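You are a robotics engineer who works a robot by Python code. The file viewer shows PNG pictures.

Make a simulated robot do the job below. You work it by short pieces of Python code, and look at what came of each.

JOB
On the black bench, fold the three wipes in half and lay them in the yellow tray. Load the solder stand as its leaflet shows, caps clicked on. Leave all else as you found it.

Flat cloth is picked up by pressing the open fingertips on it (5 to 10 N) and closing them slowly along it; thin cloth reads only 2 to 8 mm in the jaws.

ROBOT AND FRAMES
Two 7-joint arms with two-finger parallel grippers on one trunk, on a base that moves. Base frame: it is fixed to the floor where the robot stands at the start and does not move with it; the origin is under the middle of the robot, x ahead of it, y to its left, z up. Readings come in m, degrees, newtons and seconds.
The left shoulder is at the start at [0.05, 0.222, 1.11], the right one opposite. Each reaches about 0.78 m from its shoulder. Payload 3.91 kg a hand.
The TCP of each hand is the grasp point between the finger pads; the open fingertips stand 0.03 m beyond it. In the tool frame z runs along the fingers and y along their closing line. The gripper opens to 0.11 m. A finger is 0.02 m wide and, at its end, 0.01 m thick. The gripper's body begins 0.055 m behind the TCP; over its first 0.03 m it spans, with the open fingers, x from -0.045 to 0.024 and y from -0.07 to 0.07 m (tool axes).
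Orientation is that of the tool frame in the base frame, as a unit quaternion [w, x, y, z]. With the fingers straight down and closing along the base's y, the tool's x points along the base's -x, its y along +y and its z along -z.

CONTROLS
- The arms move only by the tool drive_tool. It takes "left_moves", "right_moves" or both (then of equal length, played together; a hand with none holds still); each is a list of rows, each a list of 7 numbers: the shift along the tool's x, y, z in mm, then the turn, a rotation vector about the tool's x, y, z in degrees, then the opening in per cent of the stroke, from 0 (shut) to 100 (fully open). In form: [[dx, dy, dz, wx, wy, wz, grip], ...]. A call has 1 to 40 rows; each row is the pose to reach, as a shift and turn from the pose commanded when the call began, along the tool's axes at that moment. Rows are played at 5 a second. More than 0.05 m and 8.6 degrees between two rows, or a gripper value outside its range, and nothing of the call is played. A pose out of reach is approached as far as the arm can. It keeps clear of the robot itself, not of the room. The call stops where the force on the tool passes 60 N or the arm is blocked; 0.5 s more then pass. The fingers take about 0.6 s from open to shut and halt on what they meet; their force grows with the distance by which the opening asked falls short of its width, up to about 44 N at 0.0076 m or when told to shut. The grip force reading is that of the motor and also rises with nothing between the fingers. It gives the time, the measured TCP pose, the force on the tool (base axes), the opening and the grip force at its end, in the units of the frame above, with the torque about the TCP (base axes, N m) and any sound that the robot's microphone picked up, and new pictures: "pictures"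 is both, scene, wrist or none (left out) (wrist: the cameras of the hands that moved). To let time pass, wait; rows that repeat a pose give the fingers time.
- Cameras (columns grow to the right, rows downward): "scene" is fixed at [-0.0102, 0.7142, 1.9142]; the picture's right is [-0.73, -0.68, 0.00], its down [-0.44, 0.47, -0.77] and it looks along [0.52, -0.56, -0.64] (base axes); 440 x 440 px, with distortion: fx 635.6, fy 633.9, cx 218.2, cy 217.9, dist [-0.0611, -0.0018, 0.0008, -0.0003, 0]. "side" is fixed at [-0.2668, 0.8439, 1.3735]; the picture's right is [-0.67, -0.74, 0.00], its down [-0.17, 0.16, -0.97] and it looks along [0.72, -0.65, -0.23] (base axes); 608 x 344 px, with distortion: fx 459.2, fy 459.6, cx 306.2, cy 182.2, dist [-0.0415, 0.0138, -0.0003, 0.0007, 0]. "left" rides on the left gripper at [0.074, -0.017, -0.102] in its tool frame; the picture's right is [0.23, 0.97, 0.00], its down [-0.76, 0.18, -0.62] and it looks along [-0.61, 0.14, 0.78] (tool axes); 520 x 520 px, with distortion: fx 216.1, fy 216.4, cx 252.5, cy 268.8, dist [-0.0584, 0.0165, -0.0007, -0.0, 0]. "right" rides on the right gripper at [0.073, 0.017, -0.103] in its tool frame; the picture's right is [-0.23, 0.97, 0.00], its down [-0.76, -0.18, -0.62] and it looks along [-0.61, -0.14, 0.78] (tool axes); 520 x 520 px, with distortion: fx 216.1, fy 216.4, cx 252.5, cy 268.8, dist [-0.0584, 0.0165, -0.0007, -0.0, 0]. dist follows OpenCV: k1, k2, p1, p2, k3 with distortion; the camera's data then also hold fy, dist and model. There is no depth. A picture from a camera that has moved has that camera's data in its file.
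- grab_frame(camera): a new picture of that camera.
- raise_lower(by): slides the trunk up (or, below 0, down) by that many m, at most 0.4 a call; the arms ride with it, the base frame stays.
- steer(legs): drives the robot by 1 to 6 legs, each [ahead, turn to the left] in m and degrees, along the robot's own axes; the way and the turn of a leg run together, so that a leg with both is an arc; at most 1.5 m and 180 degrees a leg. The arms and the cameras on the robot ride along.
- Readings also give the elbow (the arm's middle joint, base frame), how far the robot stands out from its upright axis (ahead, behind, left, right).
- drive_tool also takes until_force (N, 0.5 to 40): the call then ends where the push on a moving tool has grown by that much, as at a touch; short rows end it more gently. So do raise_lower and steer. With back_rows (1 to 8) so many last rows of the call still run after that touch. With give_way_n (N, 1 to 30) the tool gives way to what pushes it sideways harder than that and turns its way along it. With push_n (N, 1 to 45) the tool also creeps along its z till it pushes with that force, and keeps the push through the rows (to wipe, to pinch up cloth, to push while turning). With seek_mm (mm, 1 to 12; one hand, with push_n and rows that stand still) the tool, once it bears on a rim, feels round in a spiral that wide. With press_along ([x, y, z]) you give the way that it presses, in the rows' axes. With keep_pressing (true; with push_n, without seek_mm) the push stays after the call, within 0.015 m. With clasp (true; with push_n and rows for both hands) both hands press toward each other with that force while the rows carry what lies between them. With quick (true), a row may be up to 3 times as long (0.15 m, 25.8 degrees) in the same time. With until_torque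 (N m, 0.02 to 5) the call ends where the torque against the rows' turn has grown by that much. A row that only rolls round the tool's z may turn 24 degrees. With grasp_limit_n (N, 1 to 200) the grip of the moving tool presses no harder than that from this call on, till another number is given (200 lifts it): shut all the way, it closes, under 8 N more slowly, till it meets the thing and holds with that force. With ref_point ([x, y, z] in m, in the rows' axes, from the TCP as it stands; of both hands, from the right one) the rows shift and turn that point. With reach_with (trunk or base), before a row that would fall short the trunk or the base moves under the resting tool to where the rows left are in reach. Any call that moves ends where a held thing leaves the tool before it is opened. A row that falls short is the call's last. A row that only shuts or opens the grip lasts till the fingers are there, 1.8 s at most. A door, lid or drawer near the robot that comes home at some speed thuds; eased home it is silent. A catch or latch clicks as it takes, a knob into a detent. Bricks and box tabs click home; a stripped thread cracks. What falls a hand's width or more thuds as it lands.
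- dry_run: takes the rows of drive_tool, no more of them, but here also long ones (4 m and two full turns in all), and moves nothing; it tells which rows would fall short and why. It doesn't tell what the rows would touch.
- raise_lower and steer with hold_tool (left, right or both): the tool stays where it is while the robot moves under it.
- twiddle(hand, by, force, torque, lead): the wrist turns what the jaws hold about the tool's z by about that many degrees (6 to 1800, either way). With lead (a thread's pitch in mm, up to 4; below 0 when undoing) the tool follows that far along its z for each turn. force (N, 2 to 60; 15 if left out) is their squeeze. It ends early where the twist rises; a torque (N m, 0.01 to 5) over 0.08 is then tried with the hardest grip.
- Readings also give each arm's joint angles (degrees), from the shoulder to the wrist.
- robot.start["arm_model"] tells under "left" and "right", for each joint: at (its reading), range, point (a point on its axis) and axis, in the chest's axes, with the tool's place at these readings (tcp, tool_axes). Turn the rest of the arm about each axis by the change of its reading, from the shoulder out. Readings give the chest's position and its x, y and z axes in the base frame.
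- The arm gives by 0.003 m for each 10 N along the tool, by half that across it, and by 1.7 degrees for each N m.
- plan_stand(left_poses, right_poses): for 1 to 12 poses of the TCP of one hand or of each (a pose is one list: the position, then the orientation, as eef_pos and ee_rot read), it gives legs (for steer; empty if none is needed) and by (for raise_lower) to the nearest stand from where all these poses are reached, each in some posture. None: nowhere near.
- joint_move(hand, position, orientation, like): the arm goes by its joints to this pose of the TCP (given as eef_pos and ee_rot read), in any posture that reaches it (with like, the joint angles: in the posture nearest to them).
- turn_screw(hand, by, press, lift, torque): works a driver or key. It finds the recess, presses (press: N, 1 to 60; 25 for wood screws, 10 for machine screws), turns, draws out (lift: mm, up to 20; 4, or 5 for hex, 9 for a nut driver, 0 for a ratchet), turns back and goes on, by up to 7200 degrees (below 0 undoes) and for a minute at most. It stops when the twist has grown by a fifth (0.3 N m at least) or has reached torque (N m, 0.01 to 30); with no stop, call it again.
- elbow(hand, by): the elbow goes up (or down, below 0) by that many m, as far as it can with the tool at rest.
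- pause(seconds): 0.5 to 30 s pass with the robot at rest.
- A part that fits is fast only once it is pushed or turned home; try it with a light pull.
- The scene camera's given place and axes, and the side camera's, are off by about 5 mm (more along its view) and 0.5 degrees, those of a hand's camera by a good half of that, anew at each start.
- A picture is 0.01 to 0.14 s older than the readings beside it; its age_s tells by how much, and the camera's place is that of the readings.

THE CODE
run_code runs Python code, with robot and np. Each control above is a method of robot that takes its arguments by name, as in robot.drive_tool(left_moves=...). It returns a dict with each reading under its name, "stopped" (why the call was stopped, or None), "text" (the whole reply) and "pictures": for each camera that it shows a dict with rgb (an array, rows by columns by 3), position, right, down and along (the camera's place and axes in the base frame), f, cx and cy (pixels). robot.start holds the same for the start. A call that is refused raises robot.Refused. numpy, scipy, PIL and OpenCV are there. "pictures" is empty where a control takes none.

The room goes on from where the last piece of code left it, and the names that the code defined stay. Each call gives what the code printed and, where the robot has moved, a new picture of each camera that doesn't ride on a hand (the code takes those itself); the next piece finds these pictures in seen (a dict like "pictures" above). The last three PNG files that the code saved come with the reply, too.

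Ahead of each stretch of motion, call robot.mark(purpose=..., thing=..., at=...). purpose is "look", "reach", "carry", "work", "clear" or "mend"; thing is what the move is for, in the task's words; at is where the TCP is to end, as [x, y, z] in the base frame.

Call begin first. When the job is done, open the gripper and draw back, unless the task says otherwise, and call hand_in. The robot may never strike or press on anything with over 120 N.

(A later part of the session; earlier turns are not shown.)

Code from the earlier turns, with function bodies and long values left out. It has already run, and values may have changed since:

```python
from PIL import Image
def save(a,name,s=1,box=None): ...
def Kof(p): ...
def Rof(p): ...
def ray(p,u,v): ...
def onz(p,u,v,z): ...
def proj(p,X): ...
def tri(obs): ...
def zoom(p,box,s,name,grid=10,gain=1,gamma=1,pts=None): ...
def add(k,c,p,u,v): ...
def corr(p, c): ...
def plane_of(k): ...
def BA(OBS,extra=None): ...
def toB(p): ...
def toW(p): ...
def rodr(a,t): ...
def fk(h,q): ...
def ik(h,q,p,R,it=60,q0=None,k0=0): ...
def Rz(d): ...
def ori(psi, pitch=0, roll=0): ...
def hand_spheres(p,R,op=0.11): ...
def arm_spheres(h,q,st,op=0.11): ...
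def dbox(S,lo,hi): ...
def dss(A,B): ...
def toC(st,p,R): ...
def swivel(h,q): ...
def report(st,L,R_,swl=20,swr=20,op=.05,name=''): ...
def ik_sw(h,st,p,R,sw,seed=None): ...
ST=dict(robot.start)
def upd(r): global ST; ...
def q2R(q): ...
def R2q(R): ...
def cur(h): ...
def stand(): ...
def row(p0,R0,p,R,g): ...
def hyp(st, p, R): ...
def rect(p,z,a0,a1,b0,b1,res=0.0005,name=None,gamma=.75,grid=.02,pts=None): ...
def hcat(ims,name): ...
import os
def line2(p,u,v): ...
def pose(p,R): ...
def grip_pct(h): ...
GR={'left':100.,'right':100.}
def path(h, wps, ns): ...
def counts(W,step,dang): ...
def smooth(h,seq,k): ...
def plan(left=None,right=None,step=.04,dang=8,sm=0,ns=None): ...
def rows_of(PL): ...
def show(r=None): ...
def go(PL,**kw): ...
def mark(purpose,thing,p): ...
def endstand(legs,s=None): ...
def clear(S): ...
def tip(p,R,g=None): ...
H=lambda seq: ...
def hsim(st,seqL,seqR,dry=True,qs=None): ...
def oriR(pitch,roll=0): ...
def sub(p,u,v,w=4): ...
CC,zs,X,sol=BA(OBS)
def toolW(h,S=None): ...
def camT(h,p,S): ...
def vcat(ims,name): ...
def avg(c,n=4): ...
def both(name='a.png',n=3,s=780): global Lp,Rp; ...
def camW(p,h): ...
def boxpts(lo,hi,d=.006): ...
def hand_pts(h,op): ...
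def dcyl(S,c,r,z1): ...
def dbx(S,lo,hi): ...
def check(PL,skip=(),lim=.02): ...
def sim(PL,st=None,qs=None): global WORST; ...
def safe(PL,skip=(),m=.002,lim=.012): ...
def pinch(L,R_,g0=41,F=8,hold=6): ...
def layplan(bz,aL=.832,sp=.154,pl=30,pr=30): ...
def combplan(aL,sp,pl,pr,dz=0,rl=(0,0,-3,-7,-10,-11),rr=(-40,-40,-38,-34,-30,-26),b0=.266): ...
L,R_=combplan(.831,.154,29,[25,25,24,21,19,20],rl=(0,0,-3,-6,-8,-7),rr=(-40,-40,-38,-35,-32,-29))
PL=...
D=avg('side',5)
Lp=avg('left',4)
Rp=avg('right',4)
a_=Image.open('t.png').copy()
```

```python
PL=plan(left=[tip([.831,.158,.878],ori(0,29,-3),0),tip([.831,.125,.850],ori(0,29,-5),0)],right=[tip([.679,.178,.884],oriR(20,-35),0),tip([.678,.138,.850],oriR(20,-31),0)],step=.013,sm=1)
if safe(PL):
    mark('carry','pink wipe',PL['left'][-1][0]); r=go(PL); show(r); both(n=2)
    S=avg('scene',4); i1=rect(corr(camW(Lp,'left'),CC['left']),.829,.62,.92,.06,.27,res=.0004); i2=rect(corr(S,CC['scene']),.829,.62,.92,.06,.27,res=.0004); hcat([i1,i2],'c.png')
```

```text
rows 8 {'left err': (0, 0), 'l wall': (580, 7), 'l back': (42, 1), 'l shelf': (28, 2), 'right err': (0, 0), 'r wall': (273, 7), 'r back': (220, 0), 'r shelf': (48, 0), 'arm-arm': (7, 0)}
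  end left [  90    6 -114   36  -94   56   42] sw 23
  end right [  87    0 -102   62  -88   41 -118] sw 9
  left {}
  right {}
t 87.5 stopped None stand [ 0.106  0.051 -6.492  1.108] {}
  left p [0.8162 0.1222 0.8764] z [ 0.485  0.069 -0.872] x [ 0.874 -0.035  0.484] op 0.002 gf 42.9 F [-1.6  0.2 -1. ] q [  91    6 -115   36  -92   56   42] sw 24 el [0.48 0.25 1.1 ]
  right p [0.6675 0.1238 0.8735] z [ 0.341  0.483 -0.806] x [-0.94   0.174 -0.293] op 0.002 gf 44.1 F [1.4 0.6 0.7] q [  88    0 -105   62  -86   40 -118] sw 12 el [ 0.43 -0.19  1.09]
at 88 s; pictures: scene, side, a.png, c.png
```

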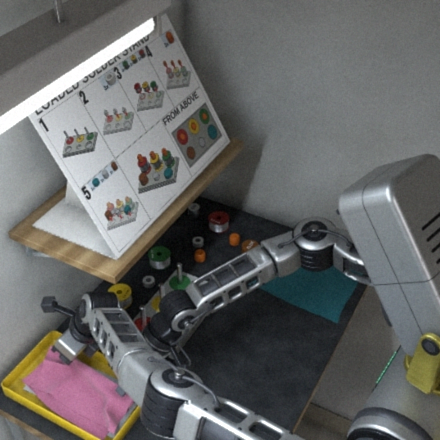

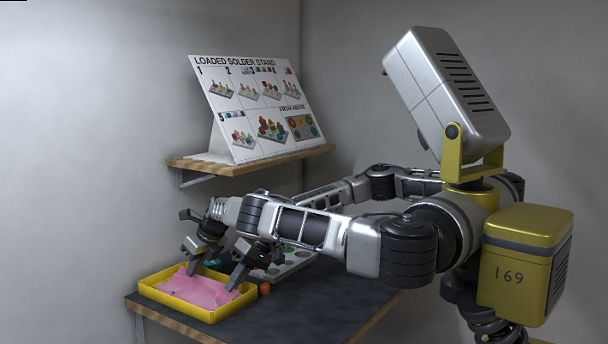

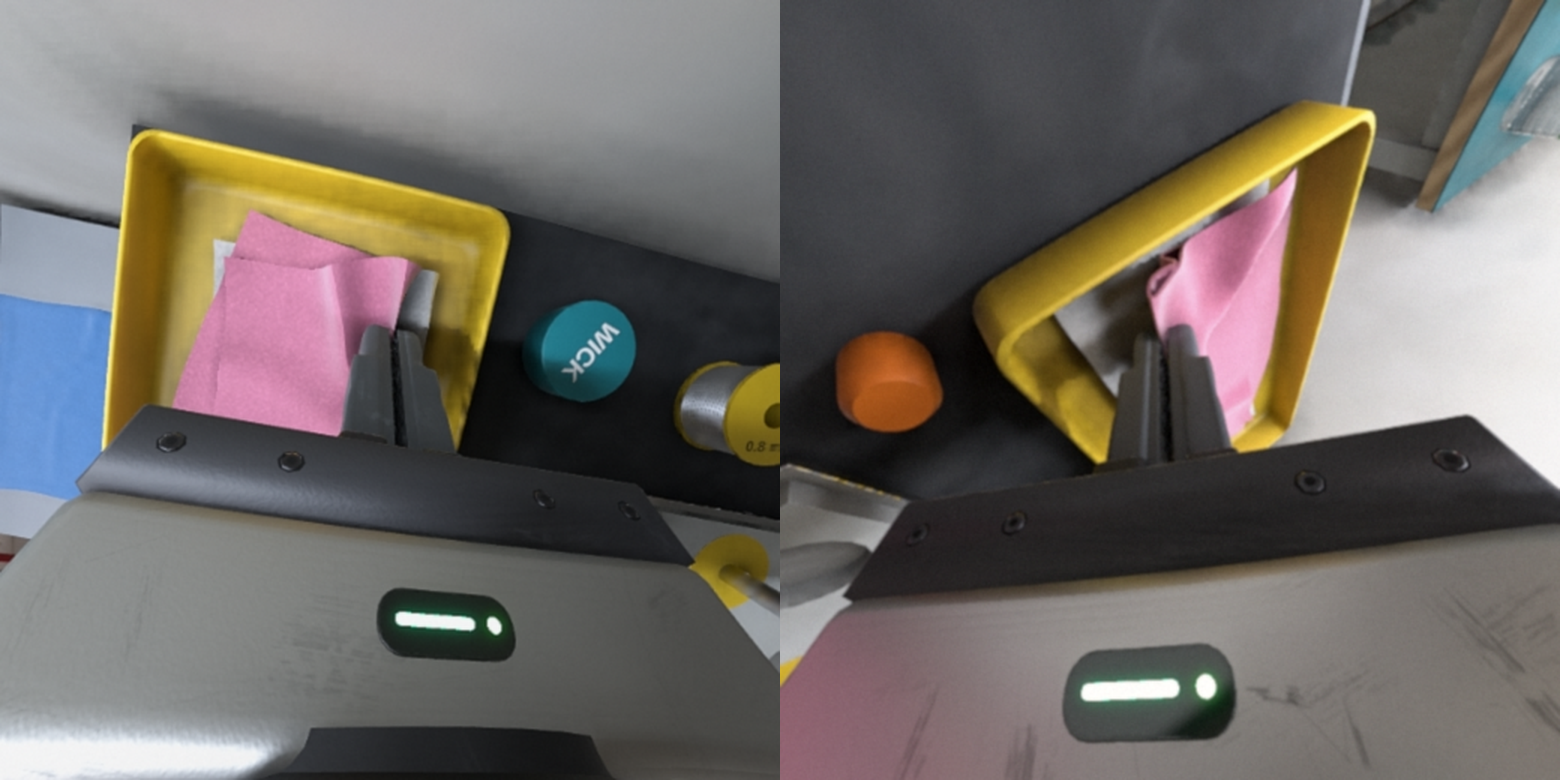

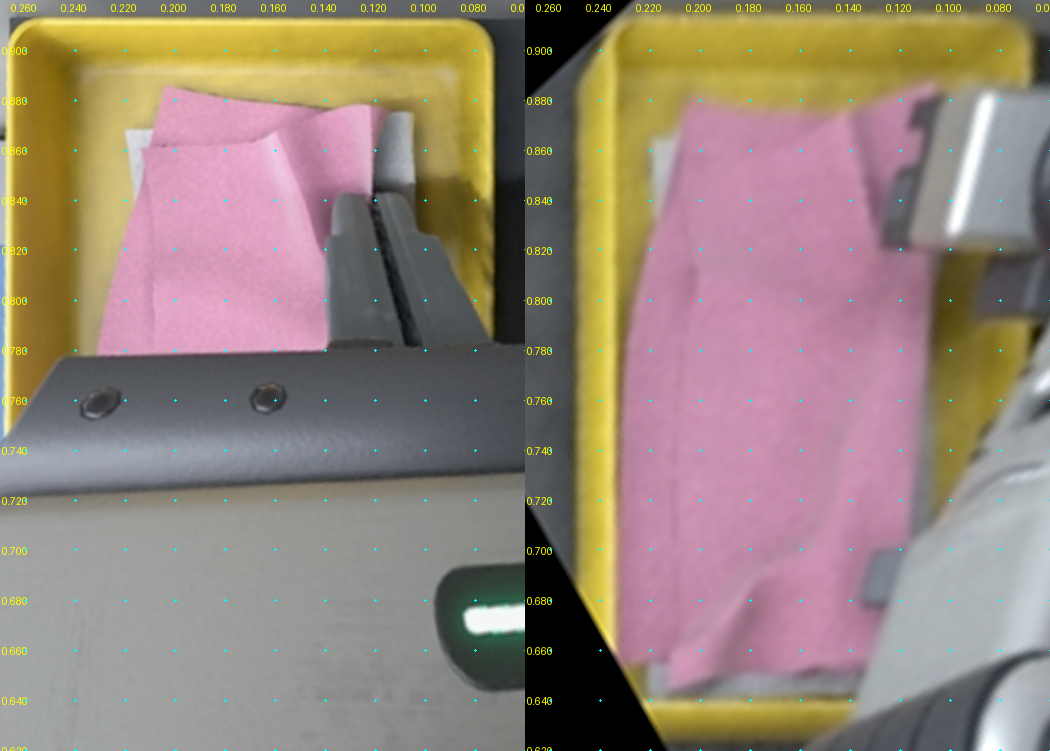

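```python
pl,Rl=cur('left');pr,Rr=cur('right')
PL=plan(left=[(pl,Rl,18),tip([.815,.130,.872],ori(0,30,-2),18),tip([.755,.15,.89],ori(0,30,0),30)],right=[(pr,Rr,18),tip([.668,.128,.875],oriR(22,-27),18),tip([.595,.125,.895],oriR(22,-15),30)],ns=[1,2,3])
if safe(PL):
    mark('clear','pink wipe',PL['left'][-1][0]); r=go(PL); show(r); both(n=3)
    D=avg('side',3); zoom(D,(135,240,265,330),9,'b.png',grid=0,gamma=.8)
    S=avg('scene',4); i1=rect(corr(camW(Lp,'left'),CC['left']),.829,.62,.92,.06,.27,res=.0004); i2=rect(corr(S,CC['scene']),.829,.62,.92,.06,.27,res=.0004); hcat([i1,i2],'c.png')
```

```text
rows 6 {'left err': (0, 0), 'l wall': (580, 0), 'l back': (42, 0), 'l shelf': (23, 4), 'right err': (0, 0), 'r wall': (266, 2), 'r back': (221, 0), 'r shelf': (68, 2), 'arm-arm': (11, 0)}
  end left [ 105   27 -119   78 -100   55   65] sw 26
  end right [ 106   -1 -111   86  -94   53  -92] sw 26
  left {'fing:rimR': (11, 0)}
  right {}
t 89.5 stopped None stand [ 0.106  0.05  -6.498  1.108] {}
  left p [0.7405 0.1508 0.9161] z [ 0.497  0.002 -0.868] x [ 0.868 -0.008  0.497] op 0.033 gf 0.0 F [ 0.2 -1.1 -0.7] q [ 104   27 -119   78 -101   56   64] sw 25 el [0.46 0.35 1.16]
  right p [0.584  0.1177 0.9221] z [ 0.375  0.239 -0.896] x [-0.927  0.1   -0.361] op 0.033 gf 0.0 F [ 1.7  1.3 -0.2] q [ 105    0 -110   86  -94   53  -92] sw 25 el [ 0.42 -0.19  1.18]
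at 90 s; pictures: scene, side, a.png, b.png, c.png
```

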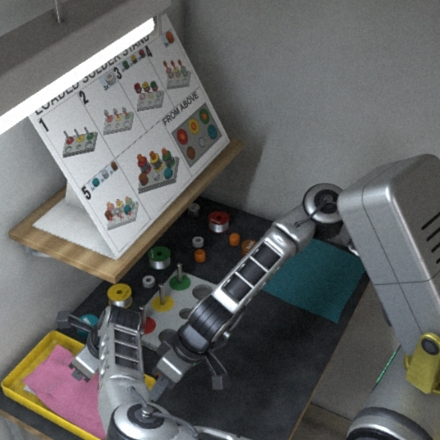

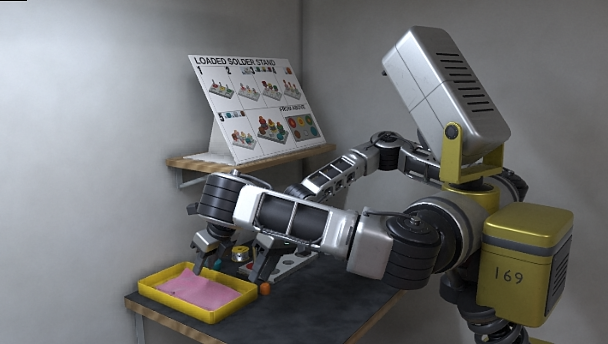

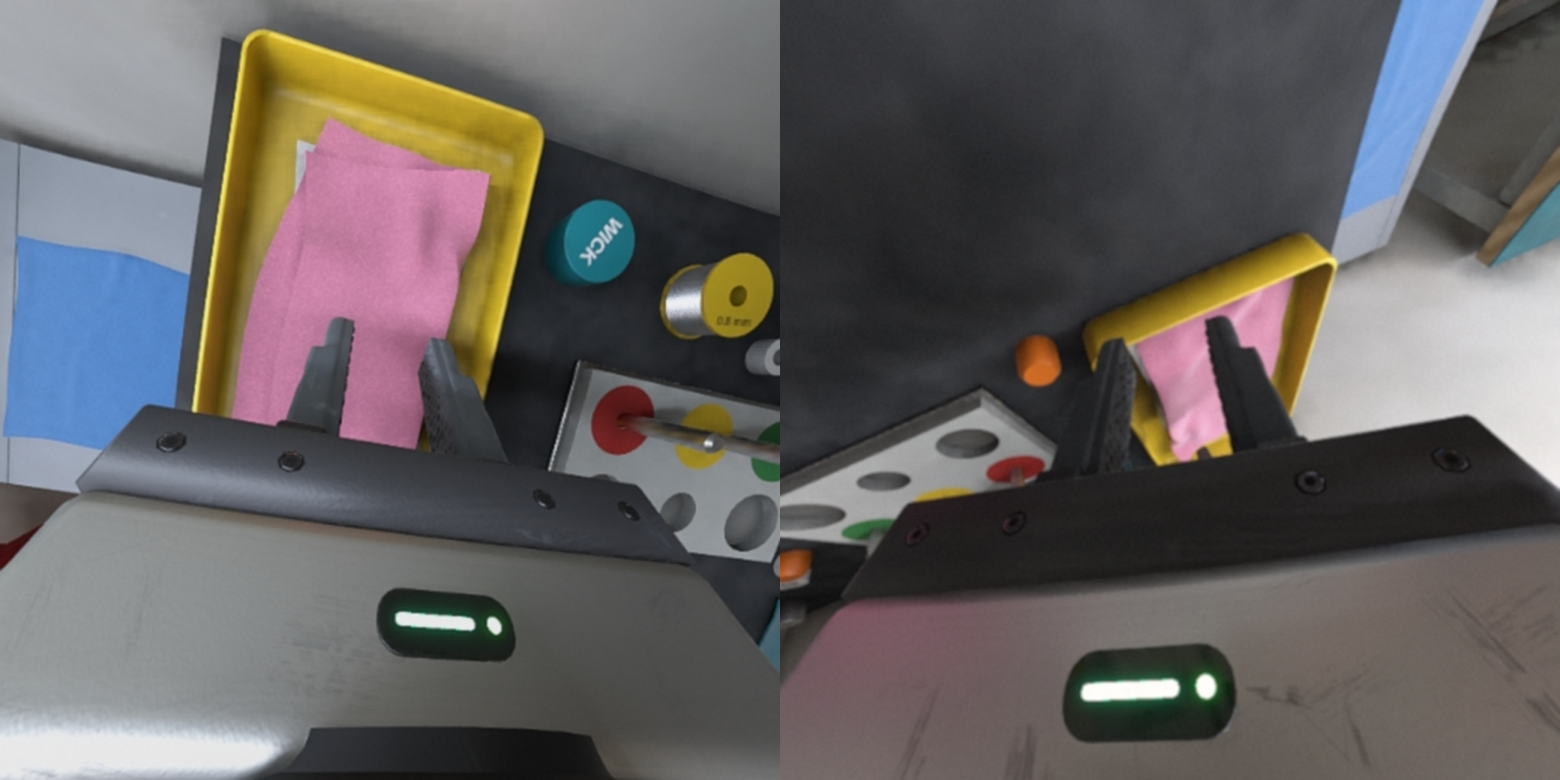

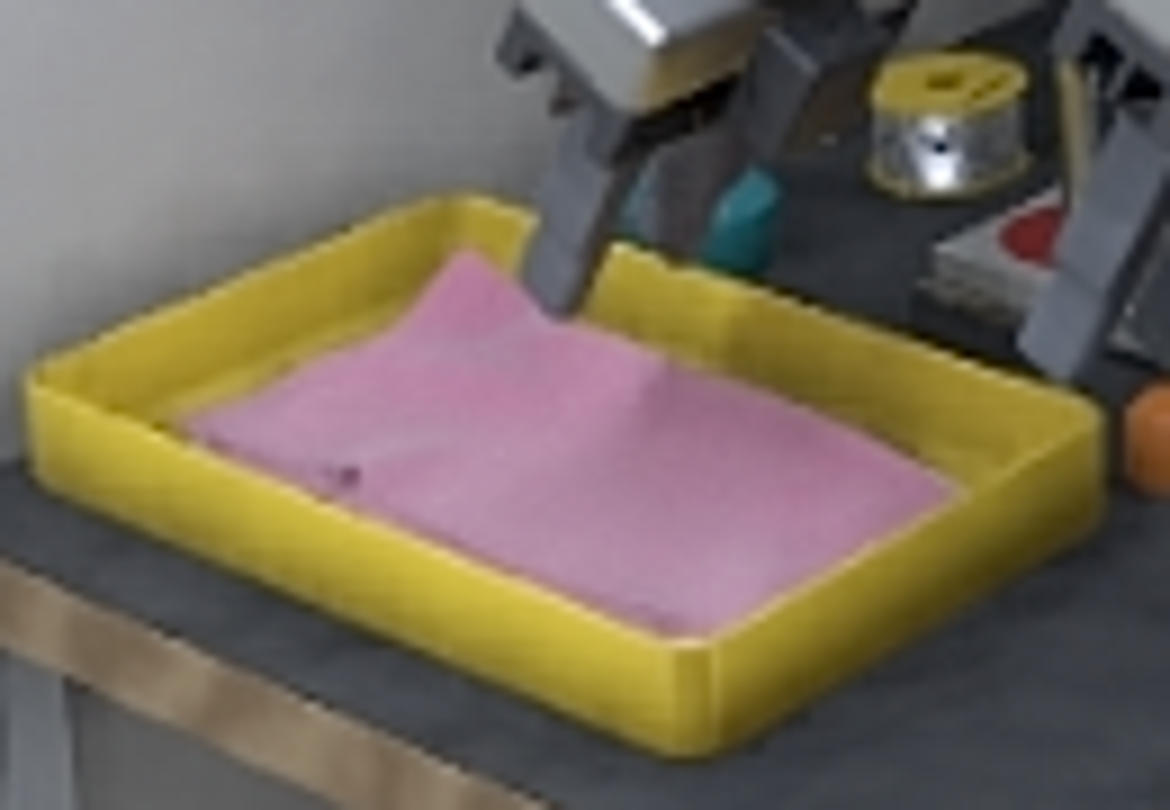

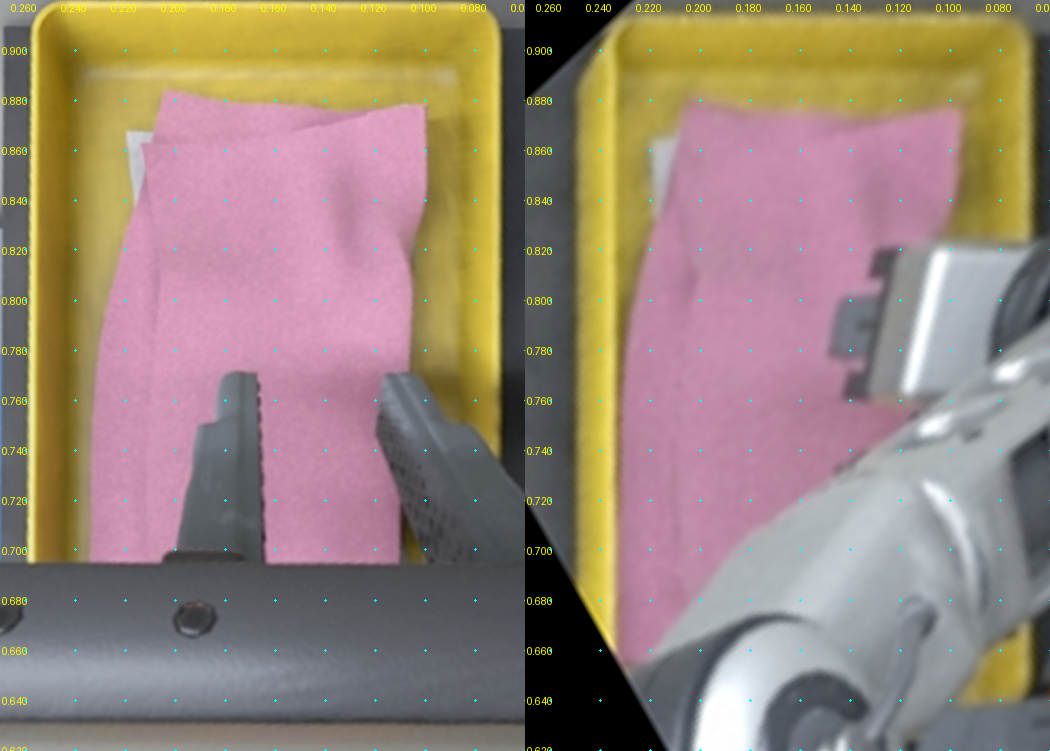

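```python
s=stand()
for th,pl,pr in((-45,24,14),(-50,20,14),(-55,18,14),(-50,20,6)):
    st=[s[0],s[1],th,1.109]; print('====',th,pl,pr)
    # hands first at the pose they have when the base has turned, then on to the wipe
    seqL=[tip([.53,-.25,.90],ori(0,pl),41),tip([.568,-.381,.835],ori(0,pl),41),tip([.568,-.381,.825],ori(0,pl),41),tip([.565,-.37,.96],ori(0,pl),0),tip([.53,-.25,.96],ori(0,pl),0)]
    seqR=[tip([.376,-.25,.90],oriR(pr),41),tip([.413,-.372,.835],oriR(pr),41),tip([.413,-.372,.825],oriR(pr),41),tip([.411,-.365,.96],oriR(pr),0),tip([.376,-.25,.96],oriR(pr),0)]
    hsim(st,seqL,seqR)
```

```text
==== -45 24 14
every row is in reach
[ 6 10 11 15 19]
rows 19 {'left err': (-1, 10), 'l wall': (84, 9), 'l back': (221, 0), 'l shelf': (24, 0), 'right err': (0, 0), 'r wall': (46, 9), 'r back': (377, 0), 'r shelf': (172, 0), 'arm-arm': (26, 9)}
  end left [  92   17  -83   88 -111  108  112] sw -4
  end right [ 118   25 -108  112  -77   65 -142] sw 24
==== -50 20 14
every row is in reach
[ 6 10 11 15 19]
rows 19 {'left err': (0, 0), 'l wall': (84, 9), 'l back': (244, 0), 'l shelf': (23, 0), 'right err': (0, 0), 'r wall': (61, 9), 'r back': (394, 0), 'r shelf': (186, 0), 'arm-arm': (29, 0)}
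  end left [ 115   22 -112   92  -85   86  116] sw 25
  end right [ 116   20 -106  107  -76   65 -146] sw 24
==== -55 18 14
every row is in reach
[ 7 11 12 16 20]
rows 20 {'left err': (0, 0), 'l wall': (84, 10), 'l back': (266, 6), 'l shelf': (24, 0), 'right err': (-21, 13), 'r wall': (67, 13), 'r back': (411, 0), 'r shelf': (201, 0), 'arm-arm': (29, 0)}
  end left [ 117   30 -114   97  -84   86  117] sw 23
  end right [ 101   15  -90  102  -86   79 -147] sw 7
==== -50 20 6
every row is in reach
[ 7 11 12 16 20]
rows 20 {'left err': (0, 0), 'l wall': (84, 10), 'l back': (242, 0), 'l shelf': (22, 0), 'right err': (-38, 12), 'r wall': (59, 12), 'r back': (389, 0), 'r shelf': (181, 0), 'arm-arm': (18, 6)}
  end left [ 115   22 -112   92  -85   86  116] sw 25
  end right [  97   16  -85   99  -86   91 -146] sw 0
at 90 s; pictures: scene, side
```

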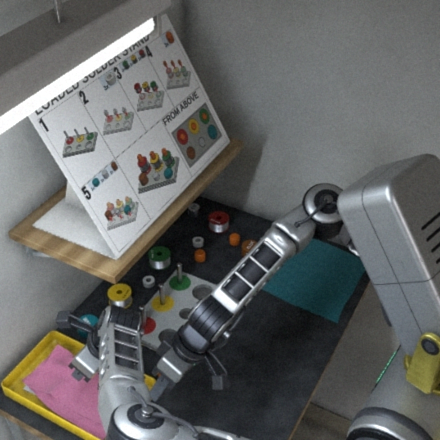

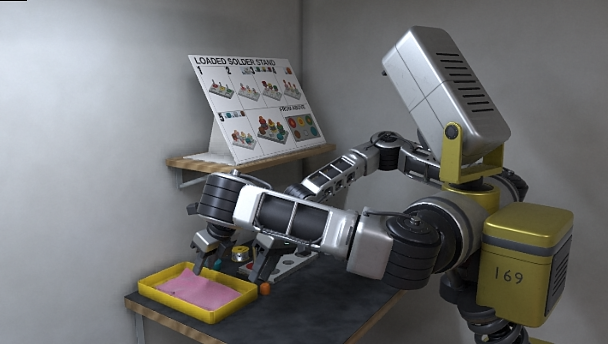

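```python
def sweep(turn,qs=None,op=.045):
    s=stand(); Q=qs or {h:np.radians(ST[h+'_joint angles']) for h in('left','right')}; w={}
    for t in np.linspace(0,turn,12):
        st=[s[0],s[1],s[2]+t,s[3]]; PLs={}
        for h in Q:
            for k,v in clear(arm_spheres(h,Q[h],st,op)[0]).items(): w[h[0]+k]=min(w.get(h[0]+k,9),round(v,3))
    PLs={h:[(Rz(s[2]+t)@fk(h,Q[h])[0]+[s[0],s[1],s[3]],Rz(s[2]+t)@fk(h,Q[h])[1],GR[h]) for t in np.linspace(0,turn,12)] for h in Q}
    c=check(PLs); print('sweep',w); return min(c,min(w.values()))
s=stand(); TURN=-48-s[2]; st=[s[0],s[1],-48,s[3]]
def H1(T_,st): return (*hyp(st,T_[0],T_[1]),T_[2])
tl=H1(tip([.52,-.23,.895],ori(0,21),41),st); tr=H1(tip([.366,-.23,.895],oriR(15),41),st); print(tl[0],tr[0])
PL=plan(left=[tl],right=[tr],step=.035)
Q=sim(PL)
if safe(PL) and sweep(TURN,Q)>.015:
    mark('reach','teal wipe',[.558,-.381,.862]); r=go(PL); show(r)
    if r['stopped'] is None:
        r=upd(robot.steer(legs=[[0,float(TURN)]])); show(r)
    if r['stopped'] is None:
        PL=plan(left=[tip([.555,-.35,.865],ori(0,21),41),tip([.566,-.383,.836],ori(0,21),41)],right=[tip([.401,-.345,.865],oriR(15),41),tip([.412,-.374,.836],oriR(15),41)],step=[.035,.022],sm=1)
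        if safe(PL):
            r=go(PL); show(r); both()
            i1=rect(corr(camW(Lp,'left'),CC['left']),.822,.46,.66,-.54,-.22,res=.0005); i2=rect(corr(camW(Rp,'right'),CC['right']),.822,.33,.53,-.54,-.22,res=.0005); hcat([i1,i2],'b.png')
```

```text
[0.5939 0.1075 0.923 ] [0.4808 0.0074 0.924 ]
rows 6 {'left err': (0, 0), 'l wall': (546, 5), 'l back': (141, 0), 'l shelf': (22, 0), 'right err': (0, 0), 'r wall': (173, 5), 'r back': (317, 0), 'r shelf': (124, 0), 'arm-arm': (29, 0)}
  end left [ 110   20 -116   98  -92   80  123] sw 26
  end right [ 112   20 -112  115  -88   58 -134] sw 25
rows 6 {'left err': (0, 0), 'l wall': (546, 5), 'l back': (141, 0), 'l shelf': (22, 0), 'right err': (0, 0), 'r wall': (173, 5), 'r back': (317, 0), 'r shelf': (124, 0), 'arm-arm': (29, 0)}
  end left [ 110   20 -116   98  -92   80  123] sw 26
  end right [ 112   20 -112  115  -88   58 -134] sw 25
  left {}
  right {}
  left {}
  right {}
sweep {'lwall': np.float64(0.235), 'lback': np.float64(0.249), 'lshelf': np.float64(0.044), 'rwall': np.float64(0.072), 'rback': np.float64(0.369), 'rshelf': np.float64(0.165)}
t 91.2 stopped None stand [ 0.106  0.051 -6.492  1.109] {}
  left p [0.5935 0.1068 0.9226] z [ 0.272  0.235 -0.933] x [0.696 0.622 0.36 ] op 0.0449 gf 0.1 F [-1.  -0.1  1.6] q [ 110   20 -117   98  -92   80  124] sw 27 el [0.46 0.32 1.2 ]
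  right p [0.4808 0.0073 0.9236] z [ 0.194  0.172 -0.966] x [-0.722 -0.641 -0.26 ] op 0.0452 gf 0.1 F [ 1.8 -1.9  0.4] q [ 111   20 -112  115  -89   58 -134] sw 24 el [ 0.39 -0.29  1.21]
t 93.7 stopped None stand [  0.106   0.051 -47.993   1.109] {}
  left p [ 0.5081 -0.2306  0.9225] z [ 0.36  -0.006 -0.933] x [0.933 0.004 0.36 ] op 0.0449 gf 0.0 F [-1.   0.7  1.5] q [ 110   20 -117   98  -92   80  124] sw 27 el [0.55 0.02 1.2 ]
  right p [ 0.3581 -0.2302  0.9236] z [ 0.26   0.001 -0.966] x [-0.966 -0.003 -0.26 ] op 0.0452 gf 0.1 F [-0.5 -2.1  0. ] q [ 111   20 -112  115  -89   58 -134] sw 24 el [ 0.09 -0.39  1.2 ]
rows 7 {'left err': (0, 0), 'l wall': (82, 6), 'l back': (285, 6), 'l shelf': (53, 0), 'right err': (0, 0), 'r wall': (53, 4), 'r back': (478, 6), 'r shelf': (279, 6), 'arm-arm': (43, 0)}
  end left [  89  -11 -115   27  -89   77   89] sw 24
  end right [  99   23 -115   87  -84   55 -167] sw 21
  left {'fing:bench': (11, 6)}
  right {}
t 95.6 stopped None stand [  0.106   0.051 -48.006   1.109] {}
  left p [ 0.5544 -0.3823  0.8639] z [ 0.358 -0.002 -0.934] x [0.934 0.002 0.358] op 0.0449 gf 0.0 F [-0.3 -0.2  0.7] q [  89  -11 -115   28  -90   77   90] sw 24 el [ 0.44 -0.1   1.09]
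  right p [ 0.404  -0.3741  0.865 ] z [ 0.26   0.    -0.966] x [-0.966 -0.001 -0.26 ] op 0.0452 gf 0.0 F [ 1.1 -0.9  1.5] q [  99   24 -114   87  -84   55 -167] sw 21 el [ 0.08 -0.41  1.14]
at 96 s; pictures: scene, side, a.png, b.png
```

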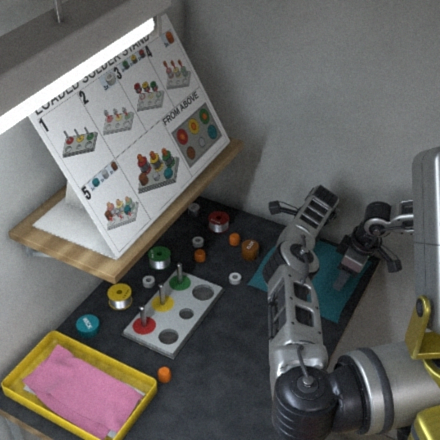

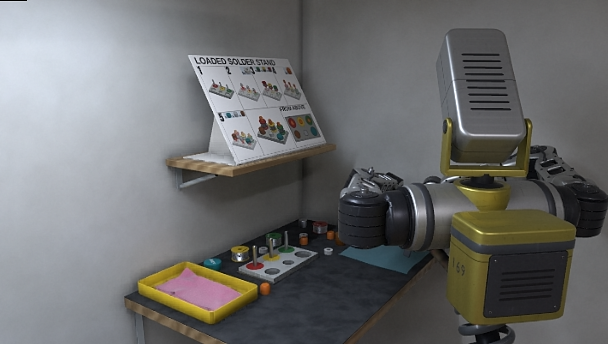

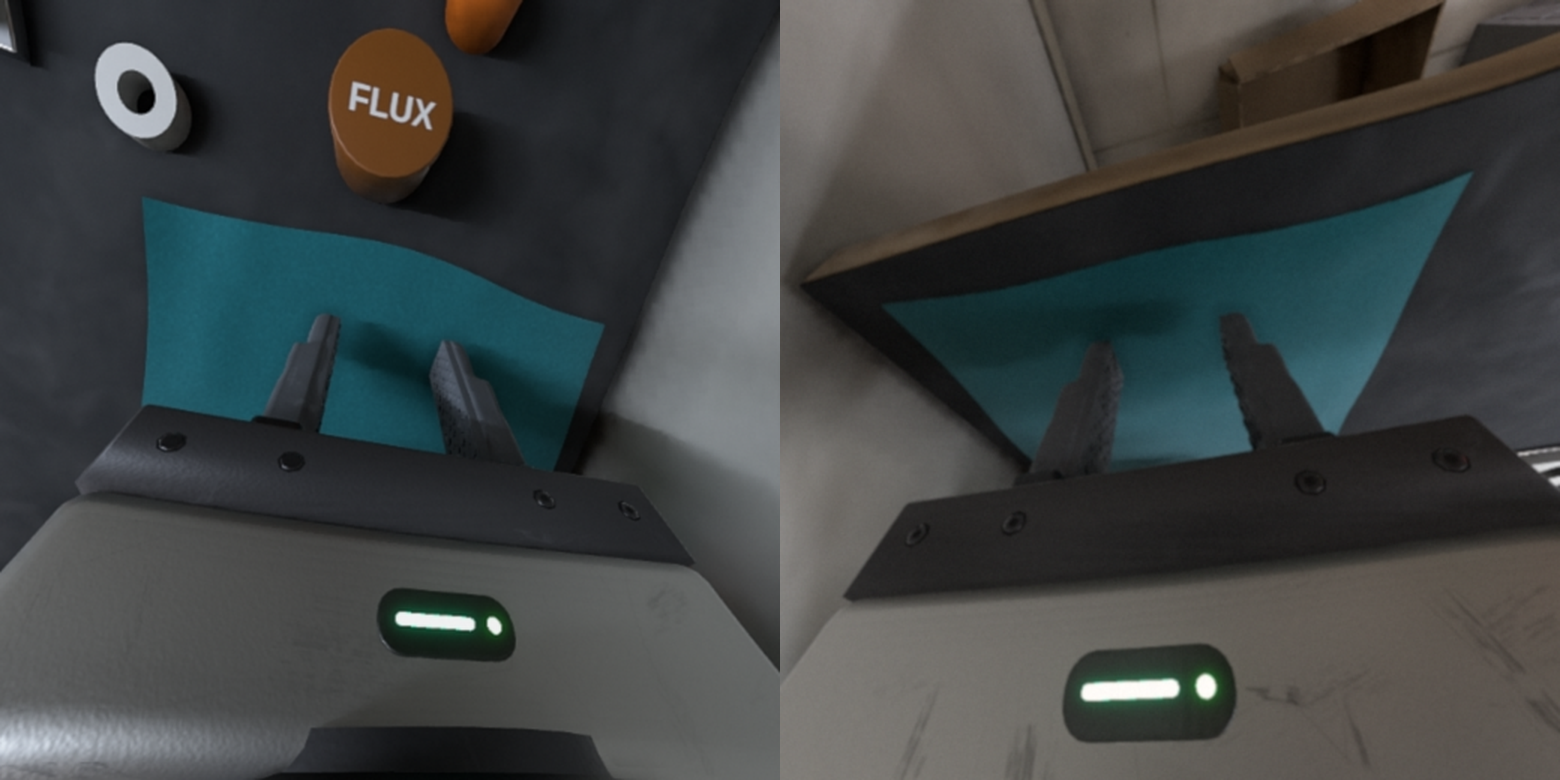

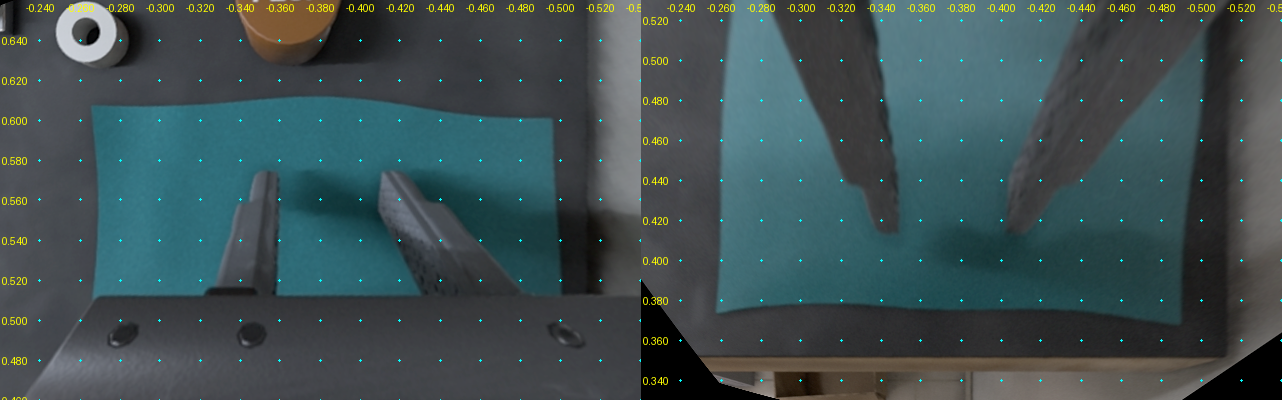

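```python
L8=Lp;R8=Rp
F0={h:toB(ST[h+'_wrist_force'])[2] for h in('left','right')}
mark('work','teal wipe',[.558,-.3835,.853])
PL={}
for h,T_ in(('left',tip([.567,-.3835,.828],ori(0,21),41)),('right',tip([.413,-.376,.827],oriR(15),41))):
    a=path(h,[T_],[2]); PL[h]=a+[a[-1]]*5
r=go(PL,push_n=9); show(r)
dF={h:toB(ST[h+'_wrist_force'])[2]-F0[h] for h in F0}; print(dF)
if r['stopped'] is None and min(dF.values())>5.5:
    PL={h:[(*cur(h),float(g)) for g in [41]+list(np.arange(37,10,-4))+[0,0]] for h in F0}
    r=go(PL,push_n=9); show(r)
both()
```

```text
t 97.2 stopped None stand [  0.105   0.052 -48.014   1.109] {}
  left p [ 0.5581 -0.3844  0.8541] z [ 0.355  0.004 -0.935] x [ 0.935 -0.002  0.355] op 0.0445 gf 0.1 F [-3.1  3.1  7.5] q [  86  -15 -115   19  -90   76   85] sw 23 el [ 0.42 -0.11  1.08]
  right p [ 0.406  -0.3756  0.8524] z [ 0.26   0.001 -0.966] x [-0.966 -0.003 -0.26 ] op 0.0452 gf 0.6 F [-3.3 -0.6 11.3] q [  97   23 -114   85  -84   54 -167] sw 21 el [ 0.09 -0.41  1.13]
{'left': np.float64(6.799999999999999), 'right': np.float64(9.799999999999999)}
t 100.6 stopped stopped in row 8 (left hand): the held thing left the tool; the commanded pose is now the measured one stand [  0.106   0.051 -48.006   1.109] {}
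  left p [ 0.5594 -0.3848  0.8541] z [ 0.361  0.001 -0.933] x [ 0.933 -0.003  0.361] op 0.0133 gf 0.2 F [-0.3  0.1  3.5] q [  86  -14 -115   20  -90   76   85] sw 23 el [ 0.43 -0.11  1.08]
  right p [ 0.4079 -0.3757  0.8525] z [ 0.26   0.002 -0.966] x [-0.966  0.003 -0.26 ] op 0.0136 gf 0.0 F [-0.  -0.1  3. ] q [  97   23 -114   85  -85   54 -167] sw 21 el [ 0.09 -0.41  1.13]
at 101 s; pictures: scene, side, a.png
```

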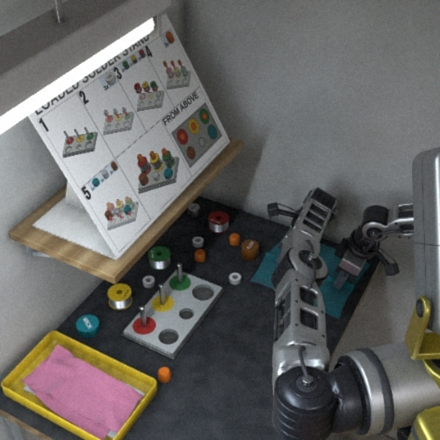

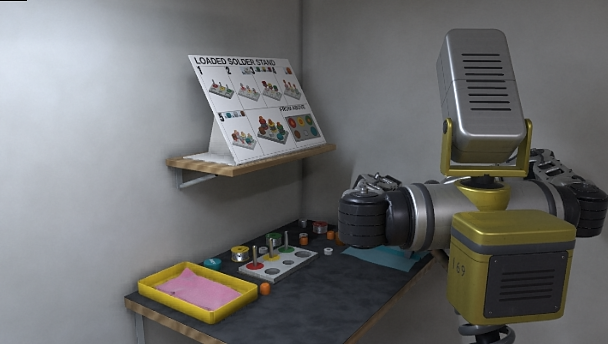

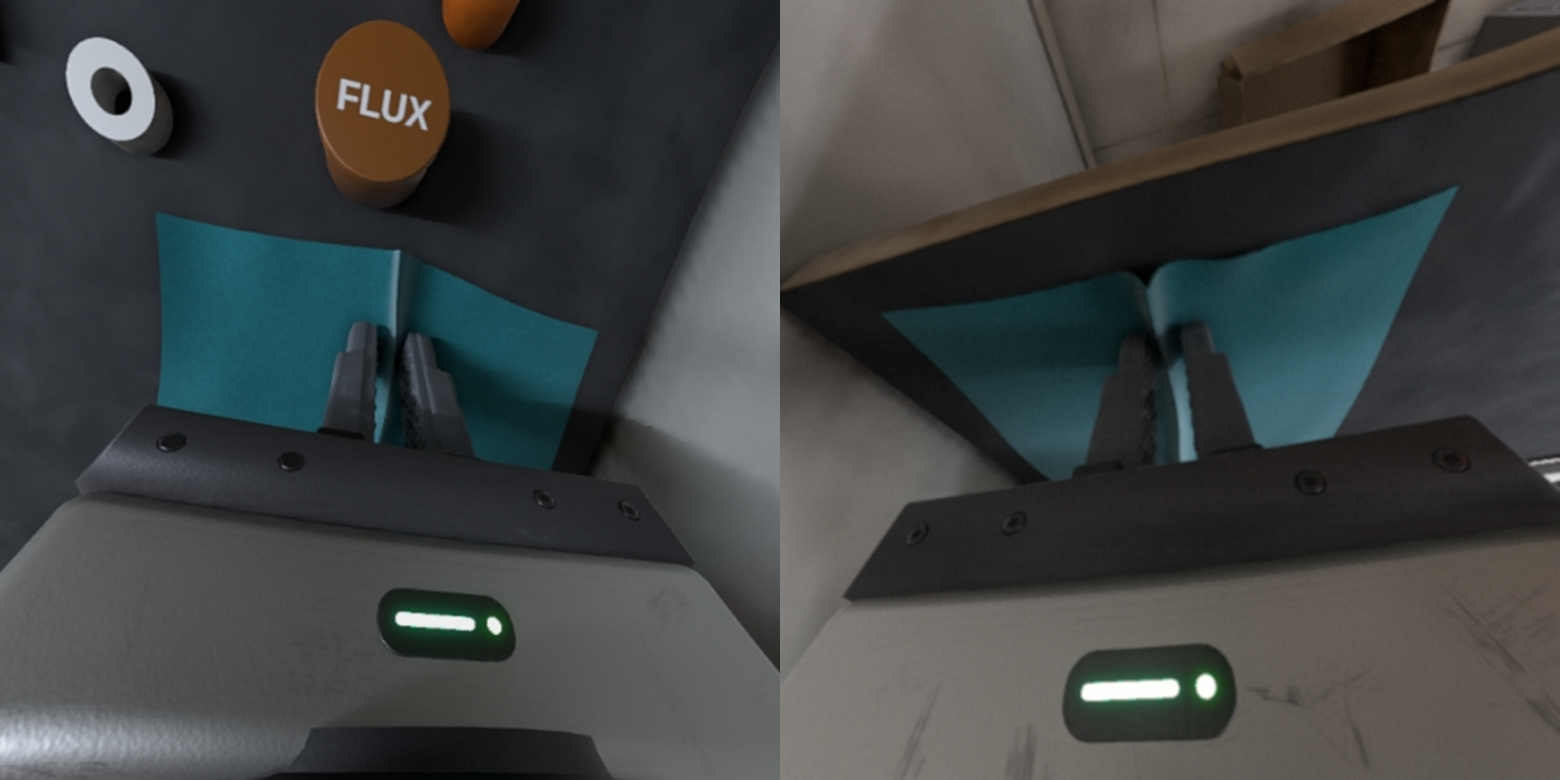

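```python
GR['left']=GR['right']=12.
mark('work','teal wipe',cur('left')[0])
PL={h:[(*cur(h),float(g)) for g in [12,0,0]] for h in F0}
r=go(PL,push_n=6); show(r)
if r['stopped'] is None and min(ST['left_opening'],ST['right_opening'])>0.001 and max(ST['left_opening'],ST['right_opening'])<0.006:
    PL=plan(left=[tip([.567,-.372,.895],ori(0,21),0),tip([.55,-.32,.955],ori(0,21),0),tip([.51,-.22,.962],ori(0,21),0)],right=[tip([.413,-.364,.895],oriR(15),0),tip([.396,-.316,.955],oriR(15),0),tip([.356,-.22,.962],oriR(15),0)],step=[.018,.022,.025],sm=1)
    if safe(PL,skip=('bench',)):
        mark('work','teal wipe',PL['left'][-1][0]); r=go(PL); show(r)
both(n=1); S=avg('scene',1); zoom(S,(200,200,400,380),6,'b.png',grid=0,gamma=.8)
```

```text
t 106.6 stopped None stand [  0.105   0.051 -48.006   1.109] {}
  left p [ 0.5602 -0.3855  0.854 ] z [ 0.359  0.001 -0.933] x [ 0.933 -0.003  0.359] op 0.002 gf 44.0 F [-2.8 -0.4  7.4] q [  85  -15 -114   17  -90   76   84] sw 22 el [ 0.42 -0.11  1.08]
  right p [ 0.408  -0.3763  0.8524] z [ 0.264 -0.001 -0.965] x [-0.965  0.005 -0.264] op 0.002 gf 43.8 F [ 1.3 -0.8  3.9] q [  97   23 -114   85  -85   54 -167] sw 20 el [ 0.09 -0.41  1.13]
rows 14 {'left err': (0, 0), 'l wall': (82, 0), 'l back': (281, 0), 'l shelf': (59, 7), 'right err': (0, 0), 'r wall': (54, 0), 'r back': (475, 0), 'r shelf': (259, 6), 'arm-arm': (44, 0)}
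  end left [ 116   23 -111  100  -86   87  121] sw 24
  end right [ 118   22 -105  116  -78   64 -137] sw 24
  left {}
  right {}
t 109.9 stopped None stand [  0.106   0.05  -48.01    1.11 ] {}
  left p [ 0.4999 -0.2192  0.9861] z [ 0.355  0.004 -0.935] x [ 0.935 -0.002  0.355] op 0.002 gf 43.5 F [-0.8 -0.9 -1.5] q [ 115   23 -110  100  -87   88  121] sw 23 el [0.55 0.04 1.22]
  right p [ 0.3489 -0.2202  0.9891] z [ 0.258  0.003 -0.966] x [-0.966 -0.001 -0.258] op 0.002 gf 44.5 F [ 0.  -1.1  1.6] q [ 118   22 -105  116  -79   65 -137] sw 24 el [ 0.07 -0.39  1.24]
at 111 s; pictures: scene, side, a.png, b.png
```

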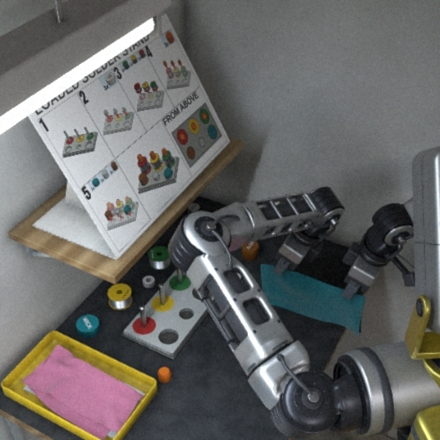

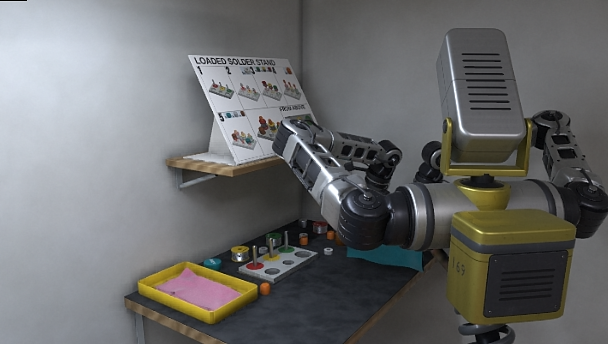

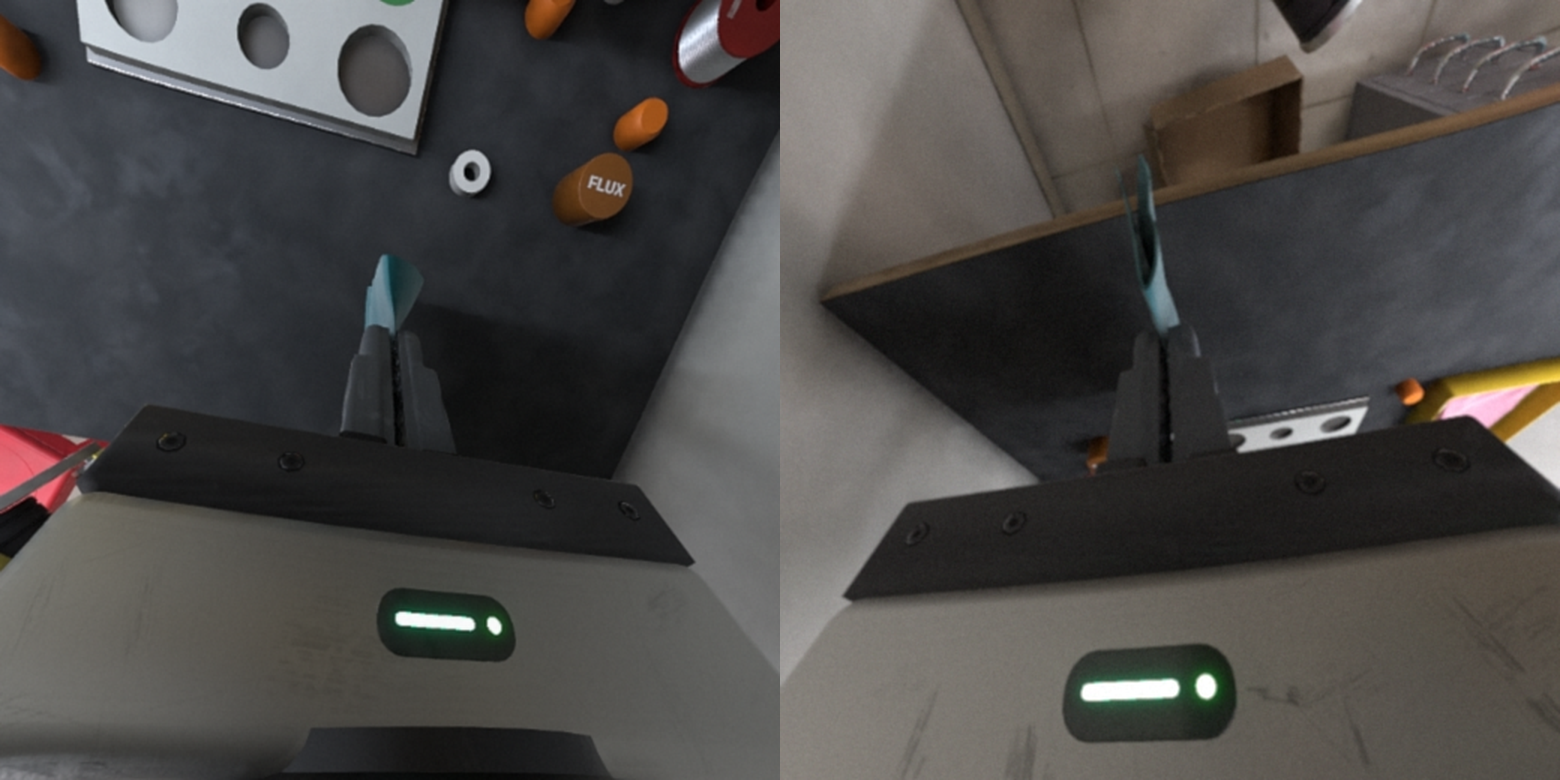

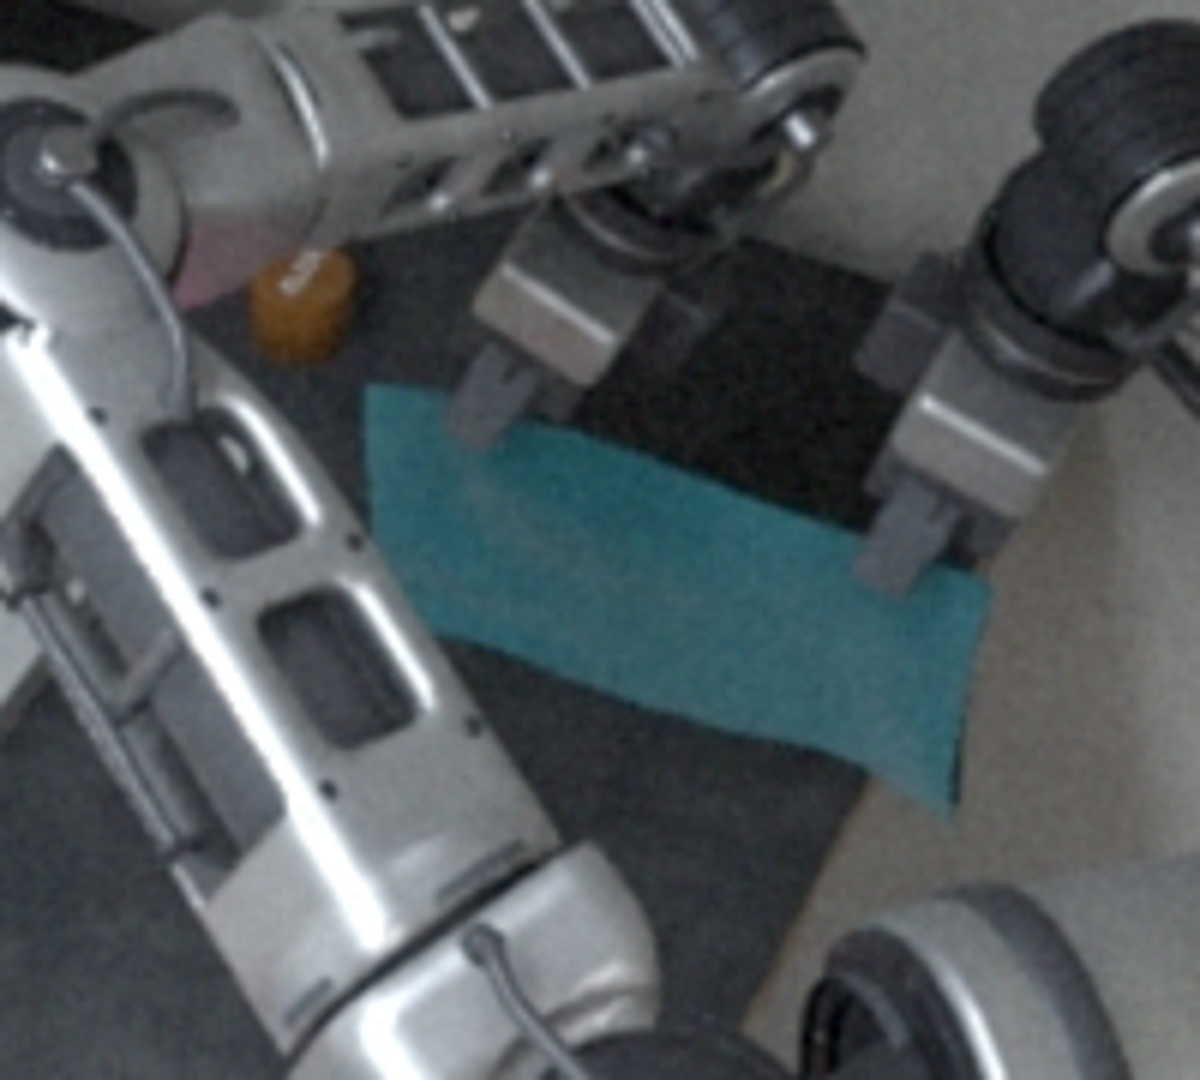

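```python
L9=Lp
s=stand(); TURN=-6.5-s[2]
def pair(c,yaw,z,pl,pr,rl,rr,sp=.154):
    d=Rz(yaw)[:,0]*sp/2; c=np.r_[c,z]
    return tip(c+d,Rz(yaw)@ori(0,pl,rl),0),tip(c-d,Rz(yaw)@oriR(pr,rr),0)
if sweep(TURN,op=.002)>.012:
    mark('carry','teal wipe',[.817,.122,.884]); r=upd(robot.steer(legs=[[0,float(TURN)]])); show(r)
    W=[pair([.565,.125],28,.973,22,17,0,-8),pair([.62,.195],14,.978,24,19,0,-20),pair([.69,.245],4,.978,27,22,0,-32)]
    L,R_=combplan(.833,.154,29,[25,25,24,22,21,21],dz=.006,rl=(0,0,-3,-6,-7,-7),rr=(-40,-40,-38,-35,-32,-29))
    PL=plan(left=[w[0] for w in W]+L[:5],right=[w[1] for w in W]+R_[:5],step=[.028,.028,.028,.022,.014,.014,.014,.014],sm=1)
    sp_=[np.linalg.norm((a[0]+.03*a[1][:,2])-(b[0]+.03*b[1][:,2])) for a,b in zip(PL['left'],PL['right'])]; print(np.round([min(sp_),max(sp_)],4))
    if r['stopped'] is None and safe(PL):
        r=go(PL); show(r); both(n=2)
        D=avg('side',2); zoom(D,(125,200,325,344),6,'b.png',grid=0,gamma=.8)
```

```text
left {}
  right {}
sweep {'lwall': np.float64(0.245), 'lback': np.float64(0.262), 'lshelf': np.float64(0.021), 'rwall': np.float64(0.075), 'rback': np.float64(0.383), 'rshelf': np.float64(0.149)}
t 113.7 stopped None stand [ 0.106  0.05  -6.833  1.11 ] {}
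  left p [0.5801 0.1062 0.986 ] z [ 0.27   0.236 -0.933] x [0.698 0.62  0.359] op 0.002 gf 44.2 F [ 0.1 -0.8 -0.4] q [ 115   23 -110  100  -87   88  122] sw 23 el [0.45 0.33 1.22]
  right p [0.4668 0.0065 0.9889] z [ 0.189  0.171 -0.967] x [-0.724 -0.641 -0.255] op 0.002 gf 43.8 F [ 1.1 -1.7  1.7] q [ 118   22 -105  116  -79   65 -137] sw 23 el [ 0.37 -0.3   1.24]
[0.153 0.154]
rows 29 {'left err': (0, 0), 'l wall': (562, 0), 'l back': (40, 15), 'l shelf': (18, 1), 'right err': (0, 0), 'r wall': (181, 0), 'r back': (222, 15), 'r shelf': (39, 15), 'arm-arm': (13, 28)}
  end left [  93   13 -113   42  -96   58   41] sw 22
  end right [  91   -4 -107   60  -82   38 -117] sw 16
  left {}
  right {}
t 120.5 stopped None stand [ 0.106  0.051 -6.809  1.11 ] {}
  left p [0.818  0.1566 0.8956] z [ 0.483  0.106 -0.869] x [ 0.876 -0.055  0.48 ] op 0.002 gf 43.9 F [-1.1 -1.6  1.2] q [  92   13 -111   42  -98   59   41] sw 20 el [0.48 0.28 1.11]
  right p [0.668  0.1455 0.8936] z [ 0.357  0.496 -0.791] x [-0.934  0.19  -0.302] op 0.002 gf 44.4 F [ 1.4 -1.5  1.7] q [  91   -4 -107   60  -82   38 -117] sw 15 el [ 0.43 -0.17  1.11]
at 121 s; pictures: scene, side, a.png, b.png
```

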